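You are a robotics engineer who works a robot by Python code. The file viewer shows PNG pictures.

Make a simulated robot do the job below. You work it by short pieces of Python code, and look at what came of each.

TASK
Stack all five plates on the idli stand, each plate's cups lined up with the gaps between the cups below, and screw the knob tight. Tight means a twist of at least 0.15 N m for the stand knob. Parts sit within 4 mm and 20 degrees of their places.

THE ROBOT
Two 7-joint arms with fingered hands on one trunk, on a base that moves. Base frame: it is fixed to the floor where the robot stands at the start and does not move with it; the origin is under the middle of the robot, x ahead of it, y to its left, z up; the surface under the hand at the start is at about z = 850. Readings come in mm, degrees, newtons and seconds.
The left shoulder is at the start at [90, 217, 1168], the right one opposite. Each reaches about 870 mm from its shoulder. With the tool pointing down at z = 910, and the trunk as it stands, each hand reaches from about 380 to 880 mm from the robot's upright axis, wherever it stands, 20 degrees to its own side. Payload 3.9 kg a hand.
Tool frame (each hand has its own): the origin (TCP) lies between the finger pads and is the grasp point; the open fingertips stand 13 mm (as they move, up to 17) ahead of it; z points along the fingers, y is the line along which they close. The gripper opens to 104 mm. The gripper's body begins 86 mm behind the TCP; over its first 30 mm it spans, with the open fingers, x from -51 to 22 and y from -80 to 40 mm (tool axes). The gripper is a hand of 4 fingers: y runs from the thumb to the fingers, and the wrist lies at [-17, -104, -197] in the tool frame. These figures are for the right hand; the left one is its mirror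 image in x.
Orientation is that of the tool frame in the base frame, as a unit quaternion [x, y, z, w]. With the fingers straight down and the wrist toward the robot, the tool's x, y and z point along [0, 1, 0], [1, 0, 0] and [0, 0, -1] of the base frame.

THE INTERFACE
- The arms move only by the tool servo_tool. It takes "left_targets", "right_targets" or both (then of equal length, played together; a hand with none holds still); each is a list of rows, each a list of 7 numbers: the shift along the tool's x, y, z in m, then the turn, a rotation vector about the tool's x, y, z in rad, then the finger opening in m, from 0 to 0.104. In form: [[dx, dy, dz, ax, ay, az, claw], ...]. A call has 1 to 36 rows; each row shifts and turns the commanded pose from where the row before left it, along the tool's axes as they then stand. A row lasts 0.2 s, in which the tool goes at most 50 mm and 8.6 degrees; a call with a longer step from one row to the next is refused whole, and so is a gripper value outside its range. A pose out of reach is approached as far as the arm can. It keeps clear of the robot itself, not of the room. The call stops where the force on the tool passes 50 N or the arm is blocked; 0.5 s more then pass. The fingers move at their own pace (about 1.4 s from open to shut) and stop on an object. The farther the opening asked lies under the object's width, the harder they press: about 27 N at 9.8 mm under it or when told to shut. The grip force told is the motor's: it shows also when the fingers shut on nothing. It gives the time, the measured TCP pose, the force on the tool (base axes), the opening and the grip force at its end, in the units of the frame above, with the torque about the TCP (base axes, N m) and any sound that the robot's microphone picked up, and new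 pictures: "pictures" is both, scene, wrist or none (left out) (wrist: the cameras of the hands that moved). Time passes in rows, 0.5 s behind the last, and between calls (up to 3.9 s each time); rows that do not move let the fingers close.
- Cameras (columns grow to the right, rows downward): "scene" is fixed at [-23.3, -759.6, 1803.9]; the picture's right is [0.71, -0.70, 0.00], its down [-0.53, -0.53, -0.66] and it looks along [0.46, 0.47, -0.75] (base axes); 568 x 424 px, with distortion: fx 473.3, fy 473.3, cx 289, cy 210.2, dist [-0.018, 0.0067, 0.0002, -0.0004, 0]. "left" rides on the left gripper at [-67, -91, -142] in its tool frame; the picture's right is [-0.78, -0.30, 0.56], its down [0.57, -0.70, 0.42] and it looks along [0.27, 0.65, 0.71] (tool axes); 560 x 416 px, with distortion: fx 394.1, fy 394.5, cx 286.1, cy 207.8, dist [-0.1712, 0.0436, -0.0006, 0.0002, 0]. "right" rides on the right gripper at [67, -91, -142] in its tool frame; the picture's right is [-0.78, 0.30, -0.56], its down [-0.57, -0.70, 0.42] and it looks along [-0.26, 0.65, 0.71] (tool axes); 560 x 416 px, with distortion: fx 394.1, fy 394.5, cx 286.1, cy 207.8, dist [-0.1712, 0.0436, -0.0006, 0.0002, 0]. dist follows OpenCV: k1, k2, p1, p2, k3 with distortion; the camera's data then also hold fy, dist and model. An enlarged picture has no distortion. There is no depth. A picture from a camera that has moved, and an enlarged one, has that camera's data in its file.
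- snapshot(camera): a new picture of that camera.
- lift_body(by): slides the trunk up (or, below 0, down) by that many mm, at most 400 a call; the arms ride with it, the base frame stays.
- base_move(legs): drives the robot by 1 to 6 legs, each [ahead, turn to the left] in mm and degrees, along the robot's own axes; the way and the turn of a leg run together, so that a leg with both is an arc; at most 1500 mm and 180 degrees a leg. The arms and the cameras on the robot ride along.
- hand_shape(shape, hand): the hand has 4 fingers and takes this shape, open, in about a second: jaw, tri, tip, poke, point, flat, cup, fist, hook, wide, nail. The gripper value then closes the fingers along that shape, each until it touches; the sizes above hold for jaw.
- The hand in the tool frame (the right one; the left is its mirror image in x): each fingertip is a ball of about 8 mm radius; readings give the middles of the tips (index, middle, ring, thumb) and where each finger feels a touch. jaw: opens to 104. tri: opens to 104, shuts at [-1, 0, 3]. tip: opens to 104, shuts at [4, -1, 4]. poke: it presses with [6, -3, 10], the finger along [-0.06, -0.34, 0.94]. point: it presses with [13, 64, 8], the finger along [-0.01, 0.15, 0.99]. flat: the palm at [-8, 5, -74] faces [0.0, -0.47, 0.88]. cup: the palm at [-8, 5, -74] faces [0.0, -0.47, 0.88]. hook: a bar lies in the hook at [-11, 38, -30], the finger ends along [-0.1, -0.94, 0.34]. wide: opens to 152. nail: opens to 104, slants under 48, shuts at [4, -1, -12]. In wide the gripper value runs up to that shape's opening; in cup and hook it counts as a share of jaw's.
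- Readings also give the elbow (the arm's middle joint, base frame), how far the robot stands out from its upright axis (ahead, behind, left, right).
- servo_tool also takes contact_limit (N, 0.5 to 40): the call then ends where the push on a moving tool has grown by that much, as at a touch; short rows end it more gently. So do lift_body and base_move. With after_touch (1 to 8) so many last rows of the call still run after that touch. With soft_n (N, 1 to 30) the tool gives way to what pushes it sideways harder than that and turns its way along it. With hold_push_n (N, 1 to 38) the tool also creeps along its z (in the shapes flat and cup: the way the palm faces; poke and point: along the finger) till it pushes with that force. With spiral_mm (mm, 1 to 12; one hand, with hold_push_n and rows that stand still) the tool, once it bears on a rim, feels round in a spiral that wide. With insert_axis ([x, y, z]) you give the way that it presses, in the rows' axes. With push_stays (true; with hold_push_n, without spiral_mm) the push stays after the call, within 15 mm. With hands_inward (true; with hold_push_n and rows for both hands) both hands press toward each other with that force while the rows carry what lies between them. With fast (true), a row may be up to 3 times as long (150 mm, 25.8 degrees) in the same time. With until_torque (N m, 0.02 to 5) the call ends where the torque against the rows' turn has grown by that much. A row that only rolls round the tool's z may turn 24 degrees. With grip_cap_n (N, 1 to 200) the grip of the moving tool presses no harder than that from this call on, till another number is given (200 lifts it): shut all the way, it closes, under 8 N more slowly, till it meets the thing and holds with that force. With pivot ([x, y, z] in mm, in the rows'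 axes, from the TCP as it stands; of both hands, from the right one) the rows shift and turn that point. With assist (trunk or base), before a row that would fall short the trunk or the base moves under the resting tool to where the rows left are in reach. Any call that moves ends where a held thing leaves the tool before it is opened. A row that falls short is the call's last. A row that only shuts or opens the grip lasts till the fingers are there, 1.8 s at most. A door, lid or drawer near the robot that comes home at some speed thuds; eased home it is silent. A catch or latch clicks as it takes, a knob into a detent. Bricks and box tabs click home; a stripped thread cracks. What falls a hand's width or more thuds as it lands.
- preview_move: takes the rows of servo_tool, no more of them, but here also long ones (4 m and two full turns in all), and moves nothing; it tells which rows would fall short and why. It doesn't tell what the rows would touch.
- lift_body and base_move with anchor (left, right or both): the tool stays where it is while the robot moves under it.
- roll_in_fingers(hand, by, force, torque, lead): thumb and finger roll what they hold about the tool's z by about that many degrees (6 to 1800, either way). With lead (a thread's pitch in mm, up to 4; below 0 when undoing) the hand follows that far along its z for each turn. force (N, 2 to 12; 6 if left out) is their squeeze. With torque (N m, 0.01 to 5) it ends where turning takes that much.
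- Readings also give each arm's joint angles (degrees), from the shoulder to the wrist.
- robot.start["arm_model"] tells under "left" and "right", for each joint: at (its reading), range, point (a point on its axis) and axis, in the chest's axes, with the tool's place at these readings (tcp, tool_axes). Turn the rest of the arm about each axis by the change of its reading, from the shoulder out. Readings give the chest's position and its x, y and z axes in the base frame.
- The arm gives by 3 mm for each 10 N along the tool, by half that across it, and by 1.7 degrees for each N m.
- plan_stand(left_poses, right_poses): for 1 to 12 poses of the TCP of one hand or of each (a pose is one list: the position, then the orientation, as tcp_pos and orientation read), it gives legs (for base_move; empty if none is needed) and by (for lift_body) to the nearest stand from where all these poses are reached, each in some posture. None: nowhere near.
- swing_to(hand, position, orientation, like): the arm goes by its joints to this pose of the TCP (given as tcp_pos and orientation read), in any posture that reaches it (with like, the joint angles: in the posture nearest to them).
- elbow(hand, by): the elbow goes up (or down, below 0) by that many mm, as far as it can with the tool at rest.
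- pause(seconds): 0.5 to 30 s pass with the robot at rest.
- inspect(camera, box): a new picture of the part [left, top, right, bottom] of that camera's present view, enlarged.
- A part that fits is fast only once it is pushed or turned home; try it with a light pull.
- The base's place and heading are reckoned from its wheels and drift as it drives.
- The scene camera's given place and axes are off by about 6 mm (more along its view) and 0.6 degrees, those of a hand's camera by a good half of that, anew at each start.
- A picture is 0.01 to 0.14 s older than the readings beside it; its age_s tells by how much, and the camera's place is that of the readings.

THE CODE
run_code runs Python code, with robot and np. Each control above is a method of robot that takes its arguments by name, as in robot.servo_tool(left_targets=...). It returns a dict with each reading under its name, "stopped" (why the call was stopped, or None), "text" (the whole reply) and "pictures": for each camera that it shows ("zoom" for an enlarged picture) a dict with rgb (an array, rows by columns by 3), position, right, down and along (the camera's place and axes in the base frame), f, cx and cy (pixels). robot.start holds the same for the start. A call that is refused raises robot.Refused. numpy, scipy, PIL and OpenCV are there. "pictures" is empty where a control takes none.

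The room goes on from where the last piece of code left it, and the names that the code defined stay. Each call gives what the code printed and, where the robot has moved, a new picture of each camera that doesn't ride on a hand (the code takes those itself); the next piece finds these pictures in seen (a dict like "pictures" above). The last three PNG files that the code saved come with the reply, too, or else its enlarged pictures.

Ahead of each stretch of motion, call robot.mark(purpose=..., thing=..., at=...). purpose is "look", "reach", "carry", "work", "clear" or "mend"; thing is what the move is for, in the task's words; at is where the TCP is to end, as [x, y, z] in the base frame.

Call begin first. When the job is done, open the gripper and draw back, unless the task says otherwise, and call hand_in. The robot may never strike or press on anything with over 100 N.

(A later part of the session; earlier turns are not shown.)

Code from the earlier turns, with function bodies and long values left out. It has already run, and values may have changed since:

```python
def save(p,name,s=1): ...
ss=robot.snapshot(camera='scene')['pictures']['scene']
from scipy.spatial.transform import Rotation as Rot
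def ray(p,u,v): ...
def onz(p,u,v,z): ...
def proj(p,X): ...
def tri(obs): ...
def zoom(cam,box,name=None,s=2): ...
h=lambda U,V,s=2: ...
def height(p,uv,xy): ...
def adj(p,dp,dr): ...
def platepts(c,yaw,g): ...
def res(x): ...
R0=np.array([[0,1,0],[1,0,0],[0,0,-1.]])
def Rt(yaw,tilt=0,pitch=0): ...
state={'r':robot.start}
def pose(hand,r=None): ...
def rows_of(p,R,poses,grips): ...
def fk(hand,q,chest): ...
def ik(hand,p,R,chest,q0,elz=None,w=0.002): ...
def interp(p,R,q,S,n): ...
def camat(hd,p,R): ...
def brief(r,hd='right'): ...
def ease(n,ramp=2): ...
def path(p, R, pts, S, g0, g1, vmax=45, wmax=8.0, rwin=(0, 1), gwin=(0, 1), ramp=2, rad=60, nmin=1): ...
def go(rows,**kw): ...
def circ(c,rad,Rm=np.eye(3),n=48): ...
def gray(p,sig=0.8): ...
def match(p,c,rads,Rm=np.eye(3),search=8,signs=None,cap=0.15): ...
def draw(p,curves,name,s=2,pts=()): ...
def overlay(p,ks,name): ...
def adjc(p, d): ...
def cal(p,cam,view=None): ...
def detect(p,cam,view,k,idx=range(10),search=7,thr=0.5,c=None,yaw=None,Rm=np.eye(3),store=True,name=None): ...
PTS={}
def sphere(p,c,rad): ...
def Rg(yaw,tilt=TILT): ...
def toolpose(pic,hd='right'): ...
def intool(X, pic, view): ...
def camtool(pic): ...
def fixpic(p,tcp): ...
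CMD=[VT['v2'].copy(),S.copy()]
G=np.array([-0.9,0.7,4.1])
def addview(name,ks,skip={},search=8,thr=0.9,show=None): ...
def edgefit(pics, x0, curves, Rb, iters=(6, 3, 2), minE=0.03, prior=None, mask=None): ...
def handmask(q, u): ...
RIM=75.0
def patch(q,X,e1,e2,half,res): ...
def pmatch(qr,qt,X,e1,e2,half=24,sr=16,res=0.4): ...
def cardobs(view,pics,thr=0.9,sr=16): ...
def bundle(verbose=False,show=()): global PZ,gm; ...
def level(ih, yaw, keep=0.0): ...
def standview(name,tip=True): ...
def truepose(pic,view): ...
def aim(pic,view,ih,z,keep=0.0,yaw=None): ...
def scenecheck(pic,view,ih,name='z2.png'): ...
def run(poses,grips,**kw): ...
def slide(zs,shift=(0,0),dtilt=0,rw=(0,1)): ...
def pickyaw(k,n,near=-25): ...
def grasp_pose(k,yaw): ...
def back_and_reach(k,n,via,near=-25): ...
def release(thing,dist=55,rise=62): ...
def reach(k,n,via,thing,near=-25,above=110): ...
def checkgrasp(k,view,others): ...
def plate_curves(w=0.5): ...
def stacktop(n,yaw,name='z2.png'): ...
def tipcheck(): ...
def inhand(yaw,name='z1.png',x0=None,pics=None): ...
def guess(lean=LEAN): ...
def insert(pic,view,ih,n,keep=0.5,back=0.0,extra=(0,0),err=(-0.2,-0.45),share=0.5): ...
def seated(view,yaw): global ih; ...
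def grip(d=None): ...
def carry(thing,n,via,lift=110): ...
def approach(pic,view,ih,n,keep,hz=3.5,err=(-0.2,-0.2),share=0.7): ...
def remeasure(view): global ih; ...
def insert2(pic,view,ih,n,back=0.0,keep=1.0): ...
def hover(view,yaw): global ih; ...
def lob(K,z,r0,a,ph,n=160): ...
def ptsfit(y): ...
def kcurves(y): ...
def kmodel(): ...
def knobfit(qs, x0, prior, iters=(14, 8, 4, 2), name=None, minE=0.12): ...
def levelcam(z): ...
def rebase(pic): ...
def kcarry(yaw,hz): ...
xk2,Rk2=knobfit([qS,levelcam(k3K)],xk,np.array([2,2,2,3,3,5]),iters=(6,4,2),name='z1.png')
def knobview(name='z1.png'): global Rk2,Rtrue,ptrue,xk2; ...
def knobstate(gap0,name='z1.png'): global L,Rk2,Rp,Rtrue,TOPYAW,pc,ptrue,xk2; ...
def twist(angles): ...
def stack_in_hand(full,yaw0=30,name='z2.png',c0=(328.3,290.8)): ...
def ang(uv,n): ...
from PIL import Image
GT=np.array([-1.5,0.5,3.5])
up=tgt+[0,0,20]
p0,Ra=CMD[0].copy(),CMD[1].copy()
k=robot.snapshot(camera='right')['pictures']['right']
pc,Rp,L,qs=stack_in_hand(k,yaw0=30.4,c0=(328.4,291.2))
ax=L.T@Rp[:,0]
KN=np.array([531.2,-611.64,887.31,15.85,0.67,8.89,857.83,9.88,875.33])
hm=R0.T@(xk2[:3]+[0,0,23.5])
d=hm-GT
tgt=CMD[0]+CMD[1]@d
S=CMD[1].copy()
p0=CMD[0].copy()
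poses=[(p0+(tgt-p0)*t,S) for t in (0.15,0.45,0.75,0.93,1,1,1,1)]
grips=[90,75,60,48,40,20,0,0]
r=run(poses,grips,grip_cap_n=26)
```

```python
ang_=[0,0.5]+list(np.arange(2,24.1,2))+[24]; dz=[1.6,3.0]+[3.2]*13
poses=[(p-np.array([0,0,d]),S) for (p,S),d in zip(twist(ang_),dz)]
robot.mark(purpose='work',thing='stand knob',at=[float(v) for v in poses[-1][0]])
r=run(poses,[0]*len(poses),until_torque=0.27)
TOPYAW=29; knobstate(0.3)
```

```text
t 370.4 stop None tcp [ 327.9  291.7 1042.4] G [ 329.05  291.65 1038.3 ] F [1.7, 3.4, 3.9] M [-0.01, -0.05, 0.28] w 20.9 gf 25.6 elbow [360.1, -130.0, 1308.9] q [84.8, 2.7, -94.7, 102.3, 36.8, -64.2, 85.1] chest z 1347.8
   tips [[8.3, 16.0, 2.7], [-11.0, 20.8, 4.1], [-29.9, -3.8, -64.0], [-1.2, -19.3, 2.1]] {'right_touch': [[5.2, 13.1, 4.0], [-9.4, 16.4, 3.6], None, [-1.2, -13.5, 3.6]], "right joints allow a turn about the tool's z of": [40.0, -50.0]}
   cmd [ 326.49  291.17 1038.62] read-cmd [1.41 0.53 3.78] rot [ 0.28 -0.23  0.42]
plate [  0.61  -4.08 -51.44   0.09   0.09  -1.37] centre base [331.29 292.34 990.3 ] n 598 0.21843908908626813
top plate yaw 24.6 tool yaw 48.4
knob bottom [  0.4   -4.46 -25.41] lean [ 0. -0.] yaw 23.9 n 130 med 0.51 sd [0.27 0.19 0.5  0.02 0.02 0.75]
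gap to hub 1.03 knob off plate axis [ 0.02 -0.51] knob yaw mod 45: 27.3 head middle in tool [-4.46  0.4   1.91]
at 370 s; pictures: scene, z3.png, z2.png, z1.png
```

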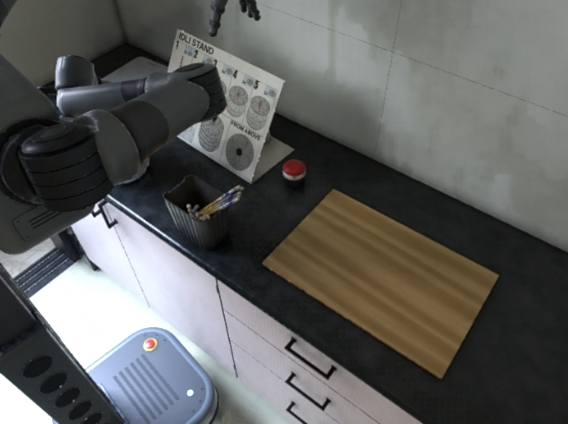

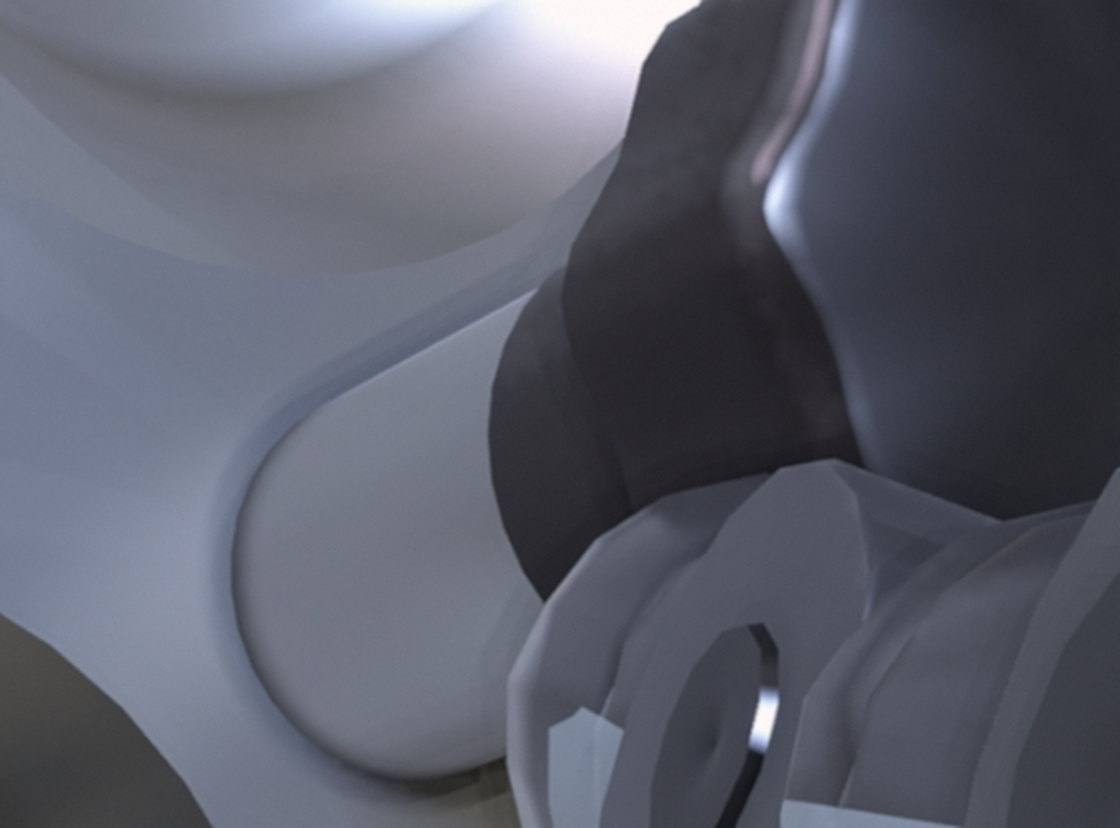

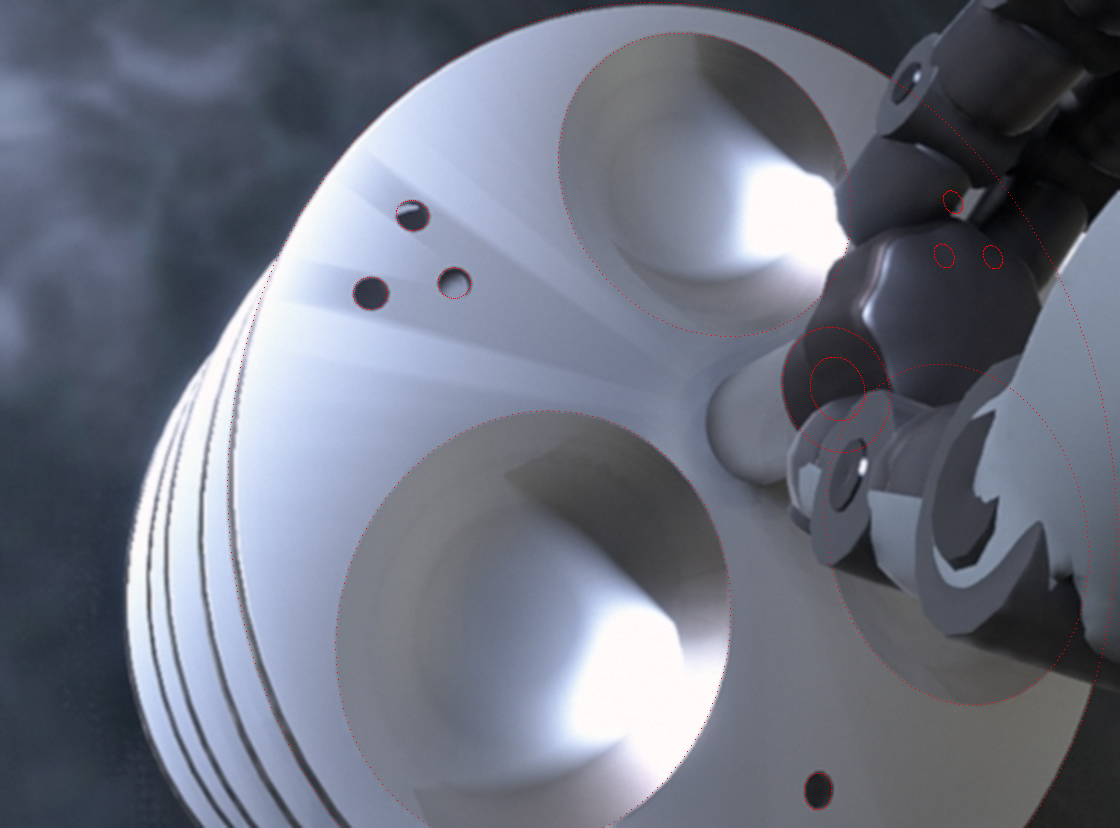

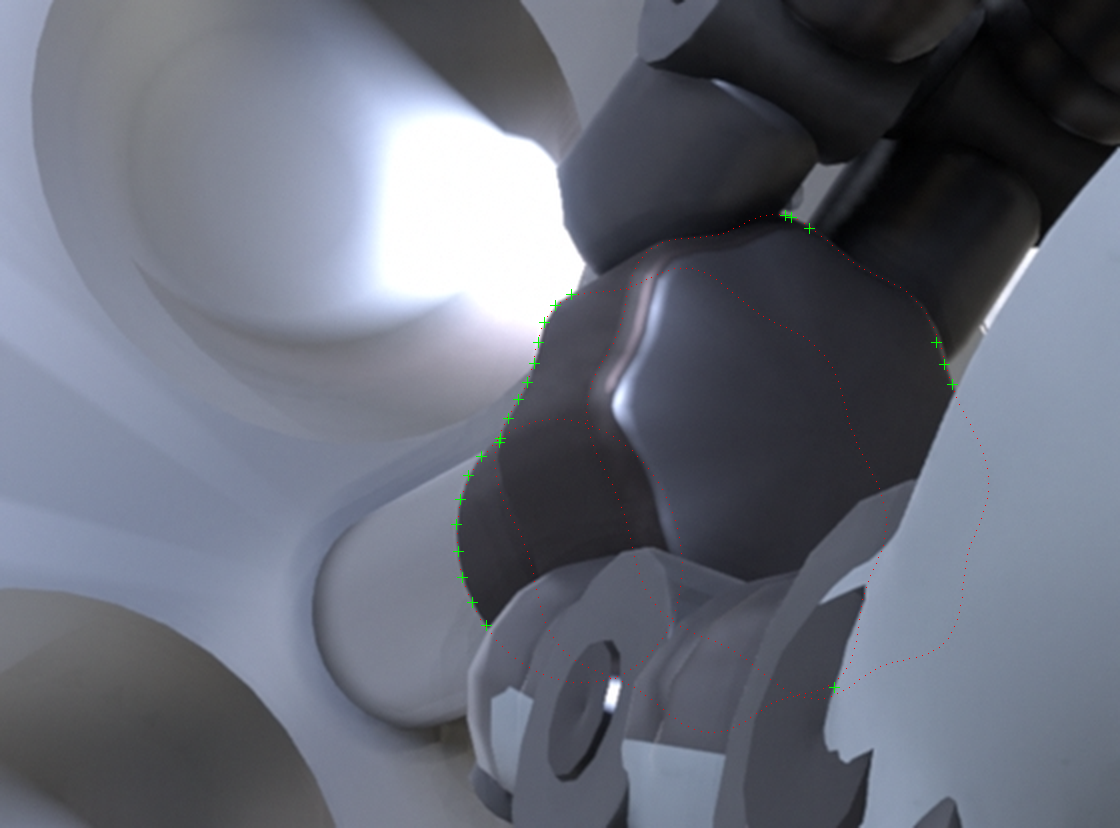

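```python
p0,Ra=CMD[0].copy(),CMD[1].copy(); end=np.array([470.,-130,1150]); S=Rt(15,0)
p1=p0+[0,0,3.0]
rows,poses=path(p1,Ra,[p1+[0,0,75],[440,70,1125],end],S,70,90,rwin=(0.2,1),ramp=3,rad=45)
poses=[(p0+[0,0,1.5],Ra),(p1,Ra)]+poses; grips=[45,60]+[70]*2+[85]*(len(poses)-4)
print(len(poses),[np.round(p) for p,_ in poses[:7]])
pv=robot.preview_move(right_targets=rows_of(p0,Ra,poses,grips))['text']; print(pv[:200])
assert 'every row is in reach' in pv
robot.mark(purpose='clear',thing='stand knob',at=[float(v) for v in end])
r=run(poses,grips)
u=proj(cal(ss,'scene'),np.array([331.,292.3,945.]))[0]
z=zoom('scene',[u[0]-55,u[1]-45,u[0]+55,u[1]+45],'z1.png')
```

```text
17 [array([ 326.,  291., 1040.]), array([ 326.,  291., 1042.]), array([ 326.,  291., 1052.]), array([ 327.,  291., 1074.]), array([ 331.,  283., 1103.]), array([ 348.,  249., 1118.]), array([ 368.,  211., 1120.])]
every row is in reach
right fingertips at the last pose, as now bent (base frame): [[483.0, -118.0, 1148.0], [493.0, -135.0, 1147.0], [473.0, -160.0, 1215.0], [452.0, -136.0, 1149.0]]
t 375.0 stop None tcp [ 468.8 -128.4 1153.4] G [ 469.69 -129.09 1149.3 ] F [-1.2, 0.1, 0.3] M [0.0, 0.01, 0.03] w 85.1 gf 0.2 elbow [203.7, -457.9, 1234.7] q [27.6, 61.4, -33.7, 143.6, 41.1, -85.3, 55.0] chest z 1350.7
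   tips [[11.7, 50.0, 3.8], [-10.3, 50.4, 3.6], [-28.9, -6.7, -54.6], [0.2, -50.5, 3.2]] {"right joints allow a turn about the tool's z of": [100.0, -240.0]}
   cmd [ 470. -130. 1150.] read-cmd [-1.2  1.6  3.4] rot [-0.11  0.23  0.11]
at 375 s; pictures: scene, z1.png
```

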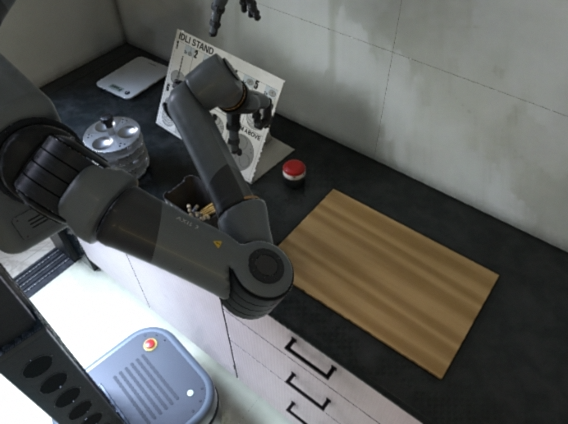

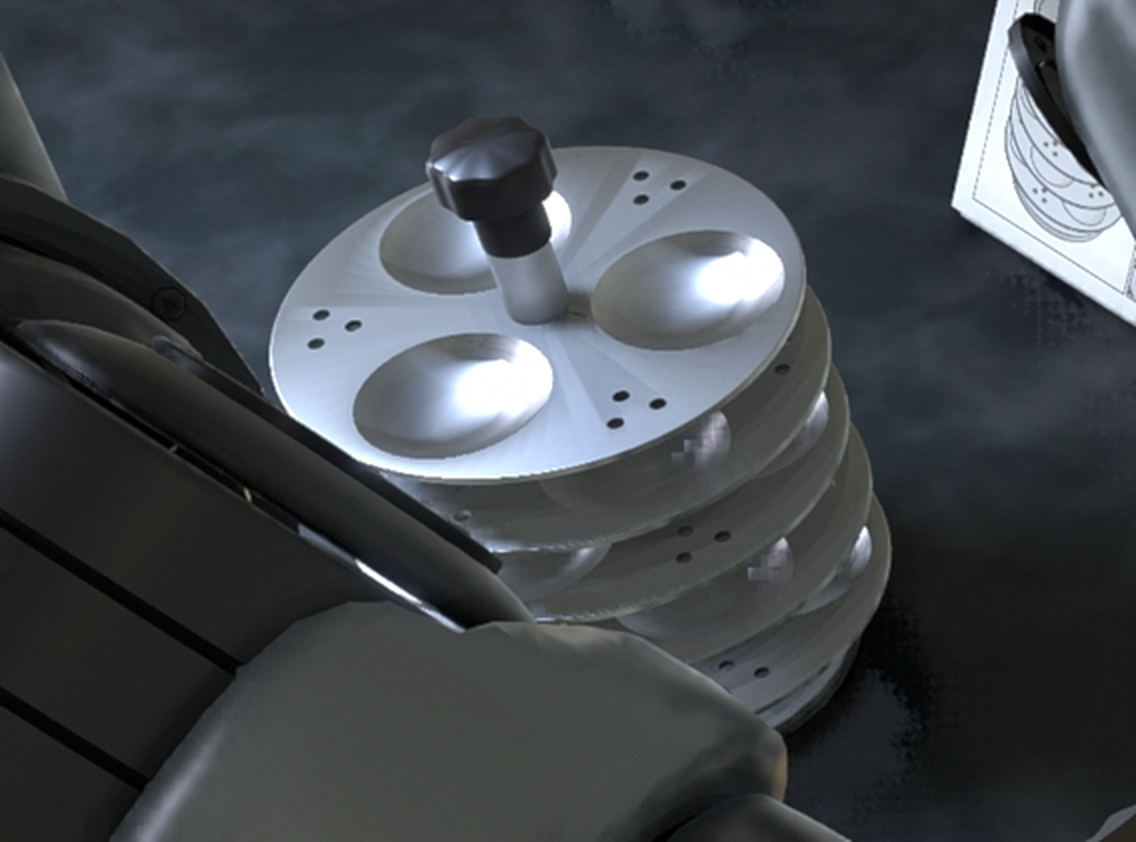

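```python
qz=cal(z,'scene')
top=[(621,396),(658,404),(616,423),(641,176),(678,185),(641,200),(321,315),(353,325),(316,343)]
P=np.array([onz(qz,*h(*uv),990.3) for uv in top]); c=P.mean(0); print('top centre',c,'moved',c[:2]-PTS['tip'][:2])
def a_(uv,n):
    d=onz(qz,*h(*uv),990.3-27*(4-n))-c; return round(float(np.degrees(np.arctan2(d[1],d[0])))%120,1), round(float(np.hypot(d[0],d[1])),1)
print('plate5',[a_(uv,4) for uv in top[:3]])
print('plate4',[a_(uv,3) for uv in [(782,369),(462,515)]])
print('plate3',[a_(uv,2) for uv in [(685,531),(723,536),(684,557)]])
print('plate2',[a_(uv,1) for uv in [(834,483)]])
print('plate1',[a_(uv,0) for uv in [(726,664),(762,672)]])
cur=[]
for n,y in enumerate([26.5,92.6,29.2,87.4,24.6]):
    Rm=Rot.from_euler('z',y,degrees=True).as_matrix(); cc=np.r_[c[:2],990.3-27*(4-n)]
    for c_,rad,n_,_,_ in plate_curves()[:9]+plate_curves()[11:]:
        X=cc+circ(np.array(c_,float),rad,n=n_)@Rm.T
        if n<4:
            o=qz['position']; t=(cc[2]+27-o[2])/(X[:,2]-o[2]); Y=o+(X-o)*t[:,None]; X=X[np.linalg.norm(Y[:,:2]-c[:2],axis=1)>RIM]
        if len(X): cur.append(proj(qz,X))
draw(qz,cur,'z1.png')
now=robot.snapshot(camera='scene')['pictures']['scene']
Image.fromarray(np.hstack([np.array(ss['rgb'])[20:260,60:340],np.array(now['rgb'])[20:260,60:340]])).resize((1680,720),Image.BICUBIC).save('z2.png')
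kk=robot.snapshot(camera='right')['pictures']['right']; save(kk,'z3.png',2)
```

```text
top centre [331.58 290.45 990.3 ] moved [ 6.56 -2.37]
plate5 [(25.4, 51.9), (31.3, 62.1), (19.5, 62.0)]
plate4 [(79.0, 62.9), (91.8, 61.5)]
plate3 [(30.4, 51.9), (36.6, 62.0), (24.5, 61.7)]
plate2 [(88.5, 64.8)]
plate1 [(29.1, 50.5), (34.7, 61.3)]
at 375 s; pictures: z1.png, z2.png, z3.png
```

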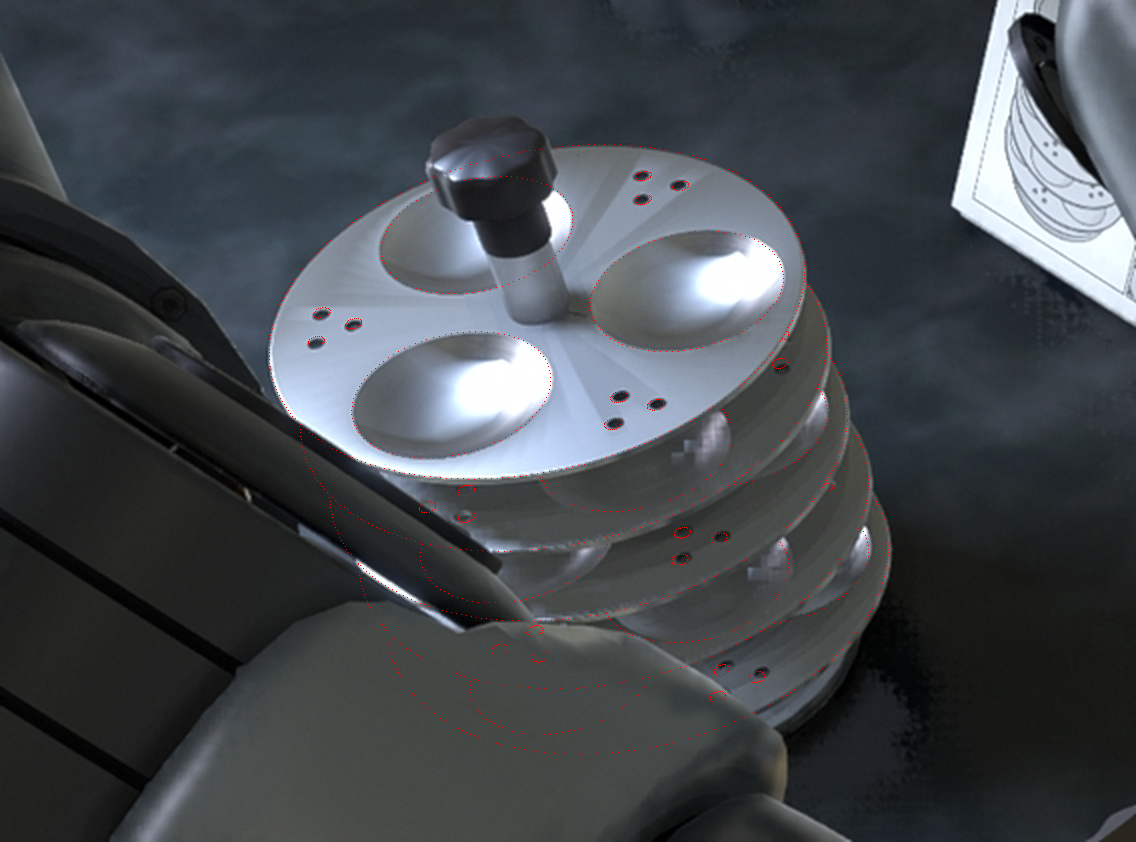

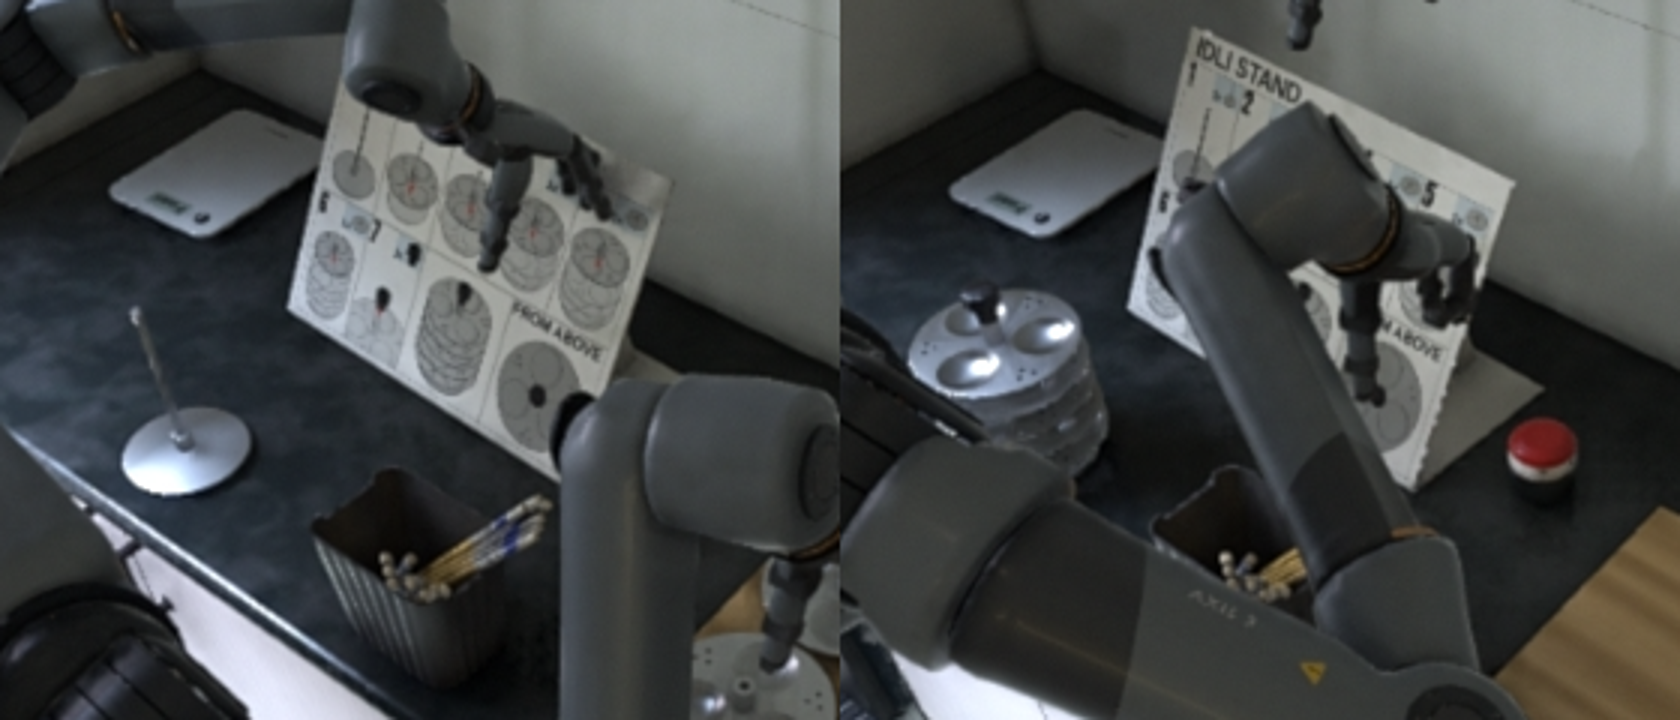

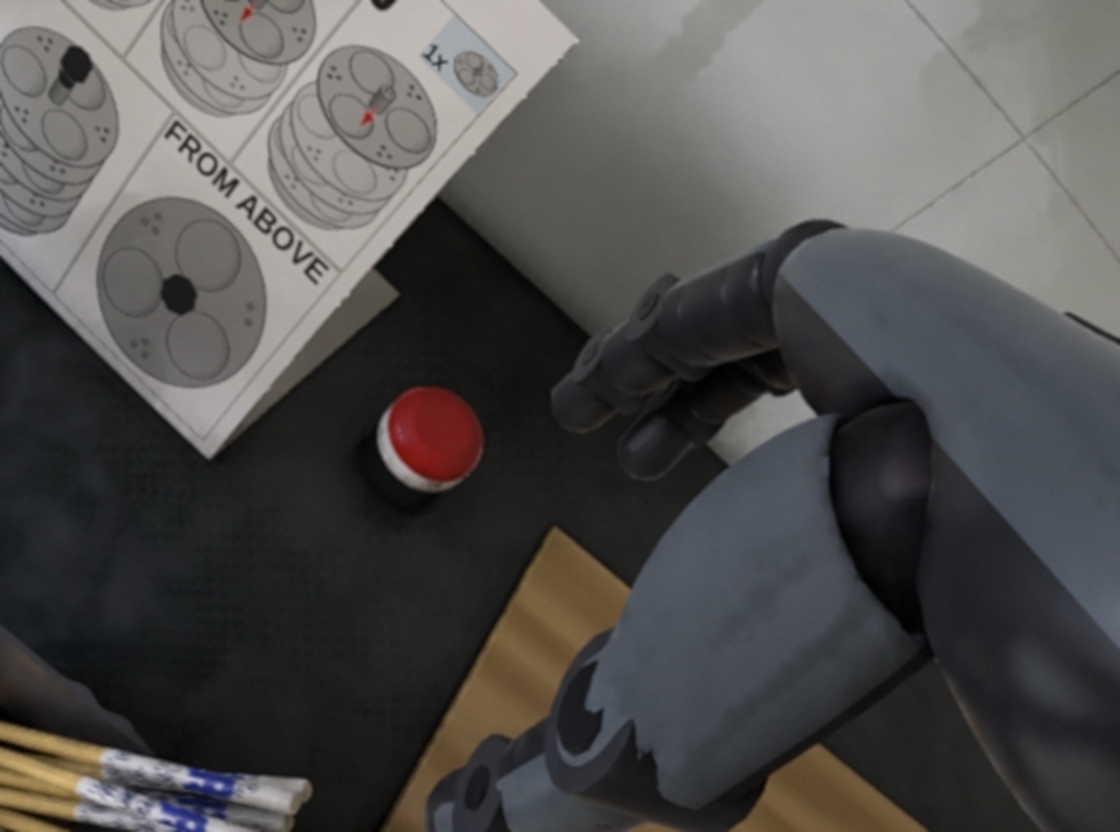

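Request:
hand_in()

```text
Handed in.
```

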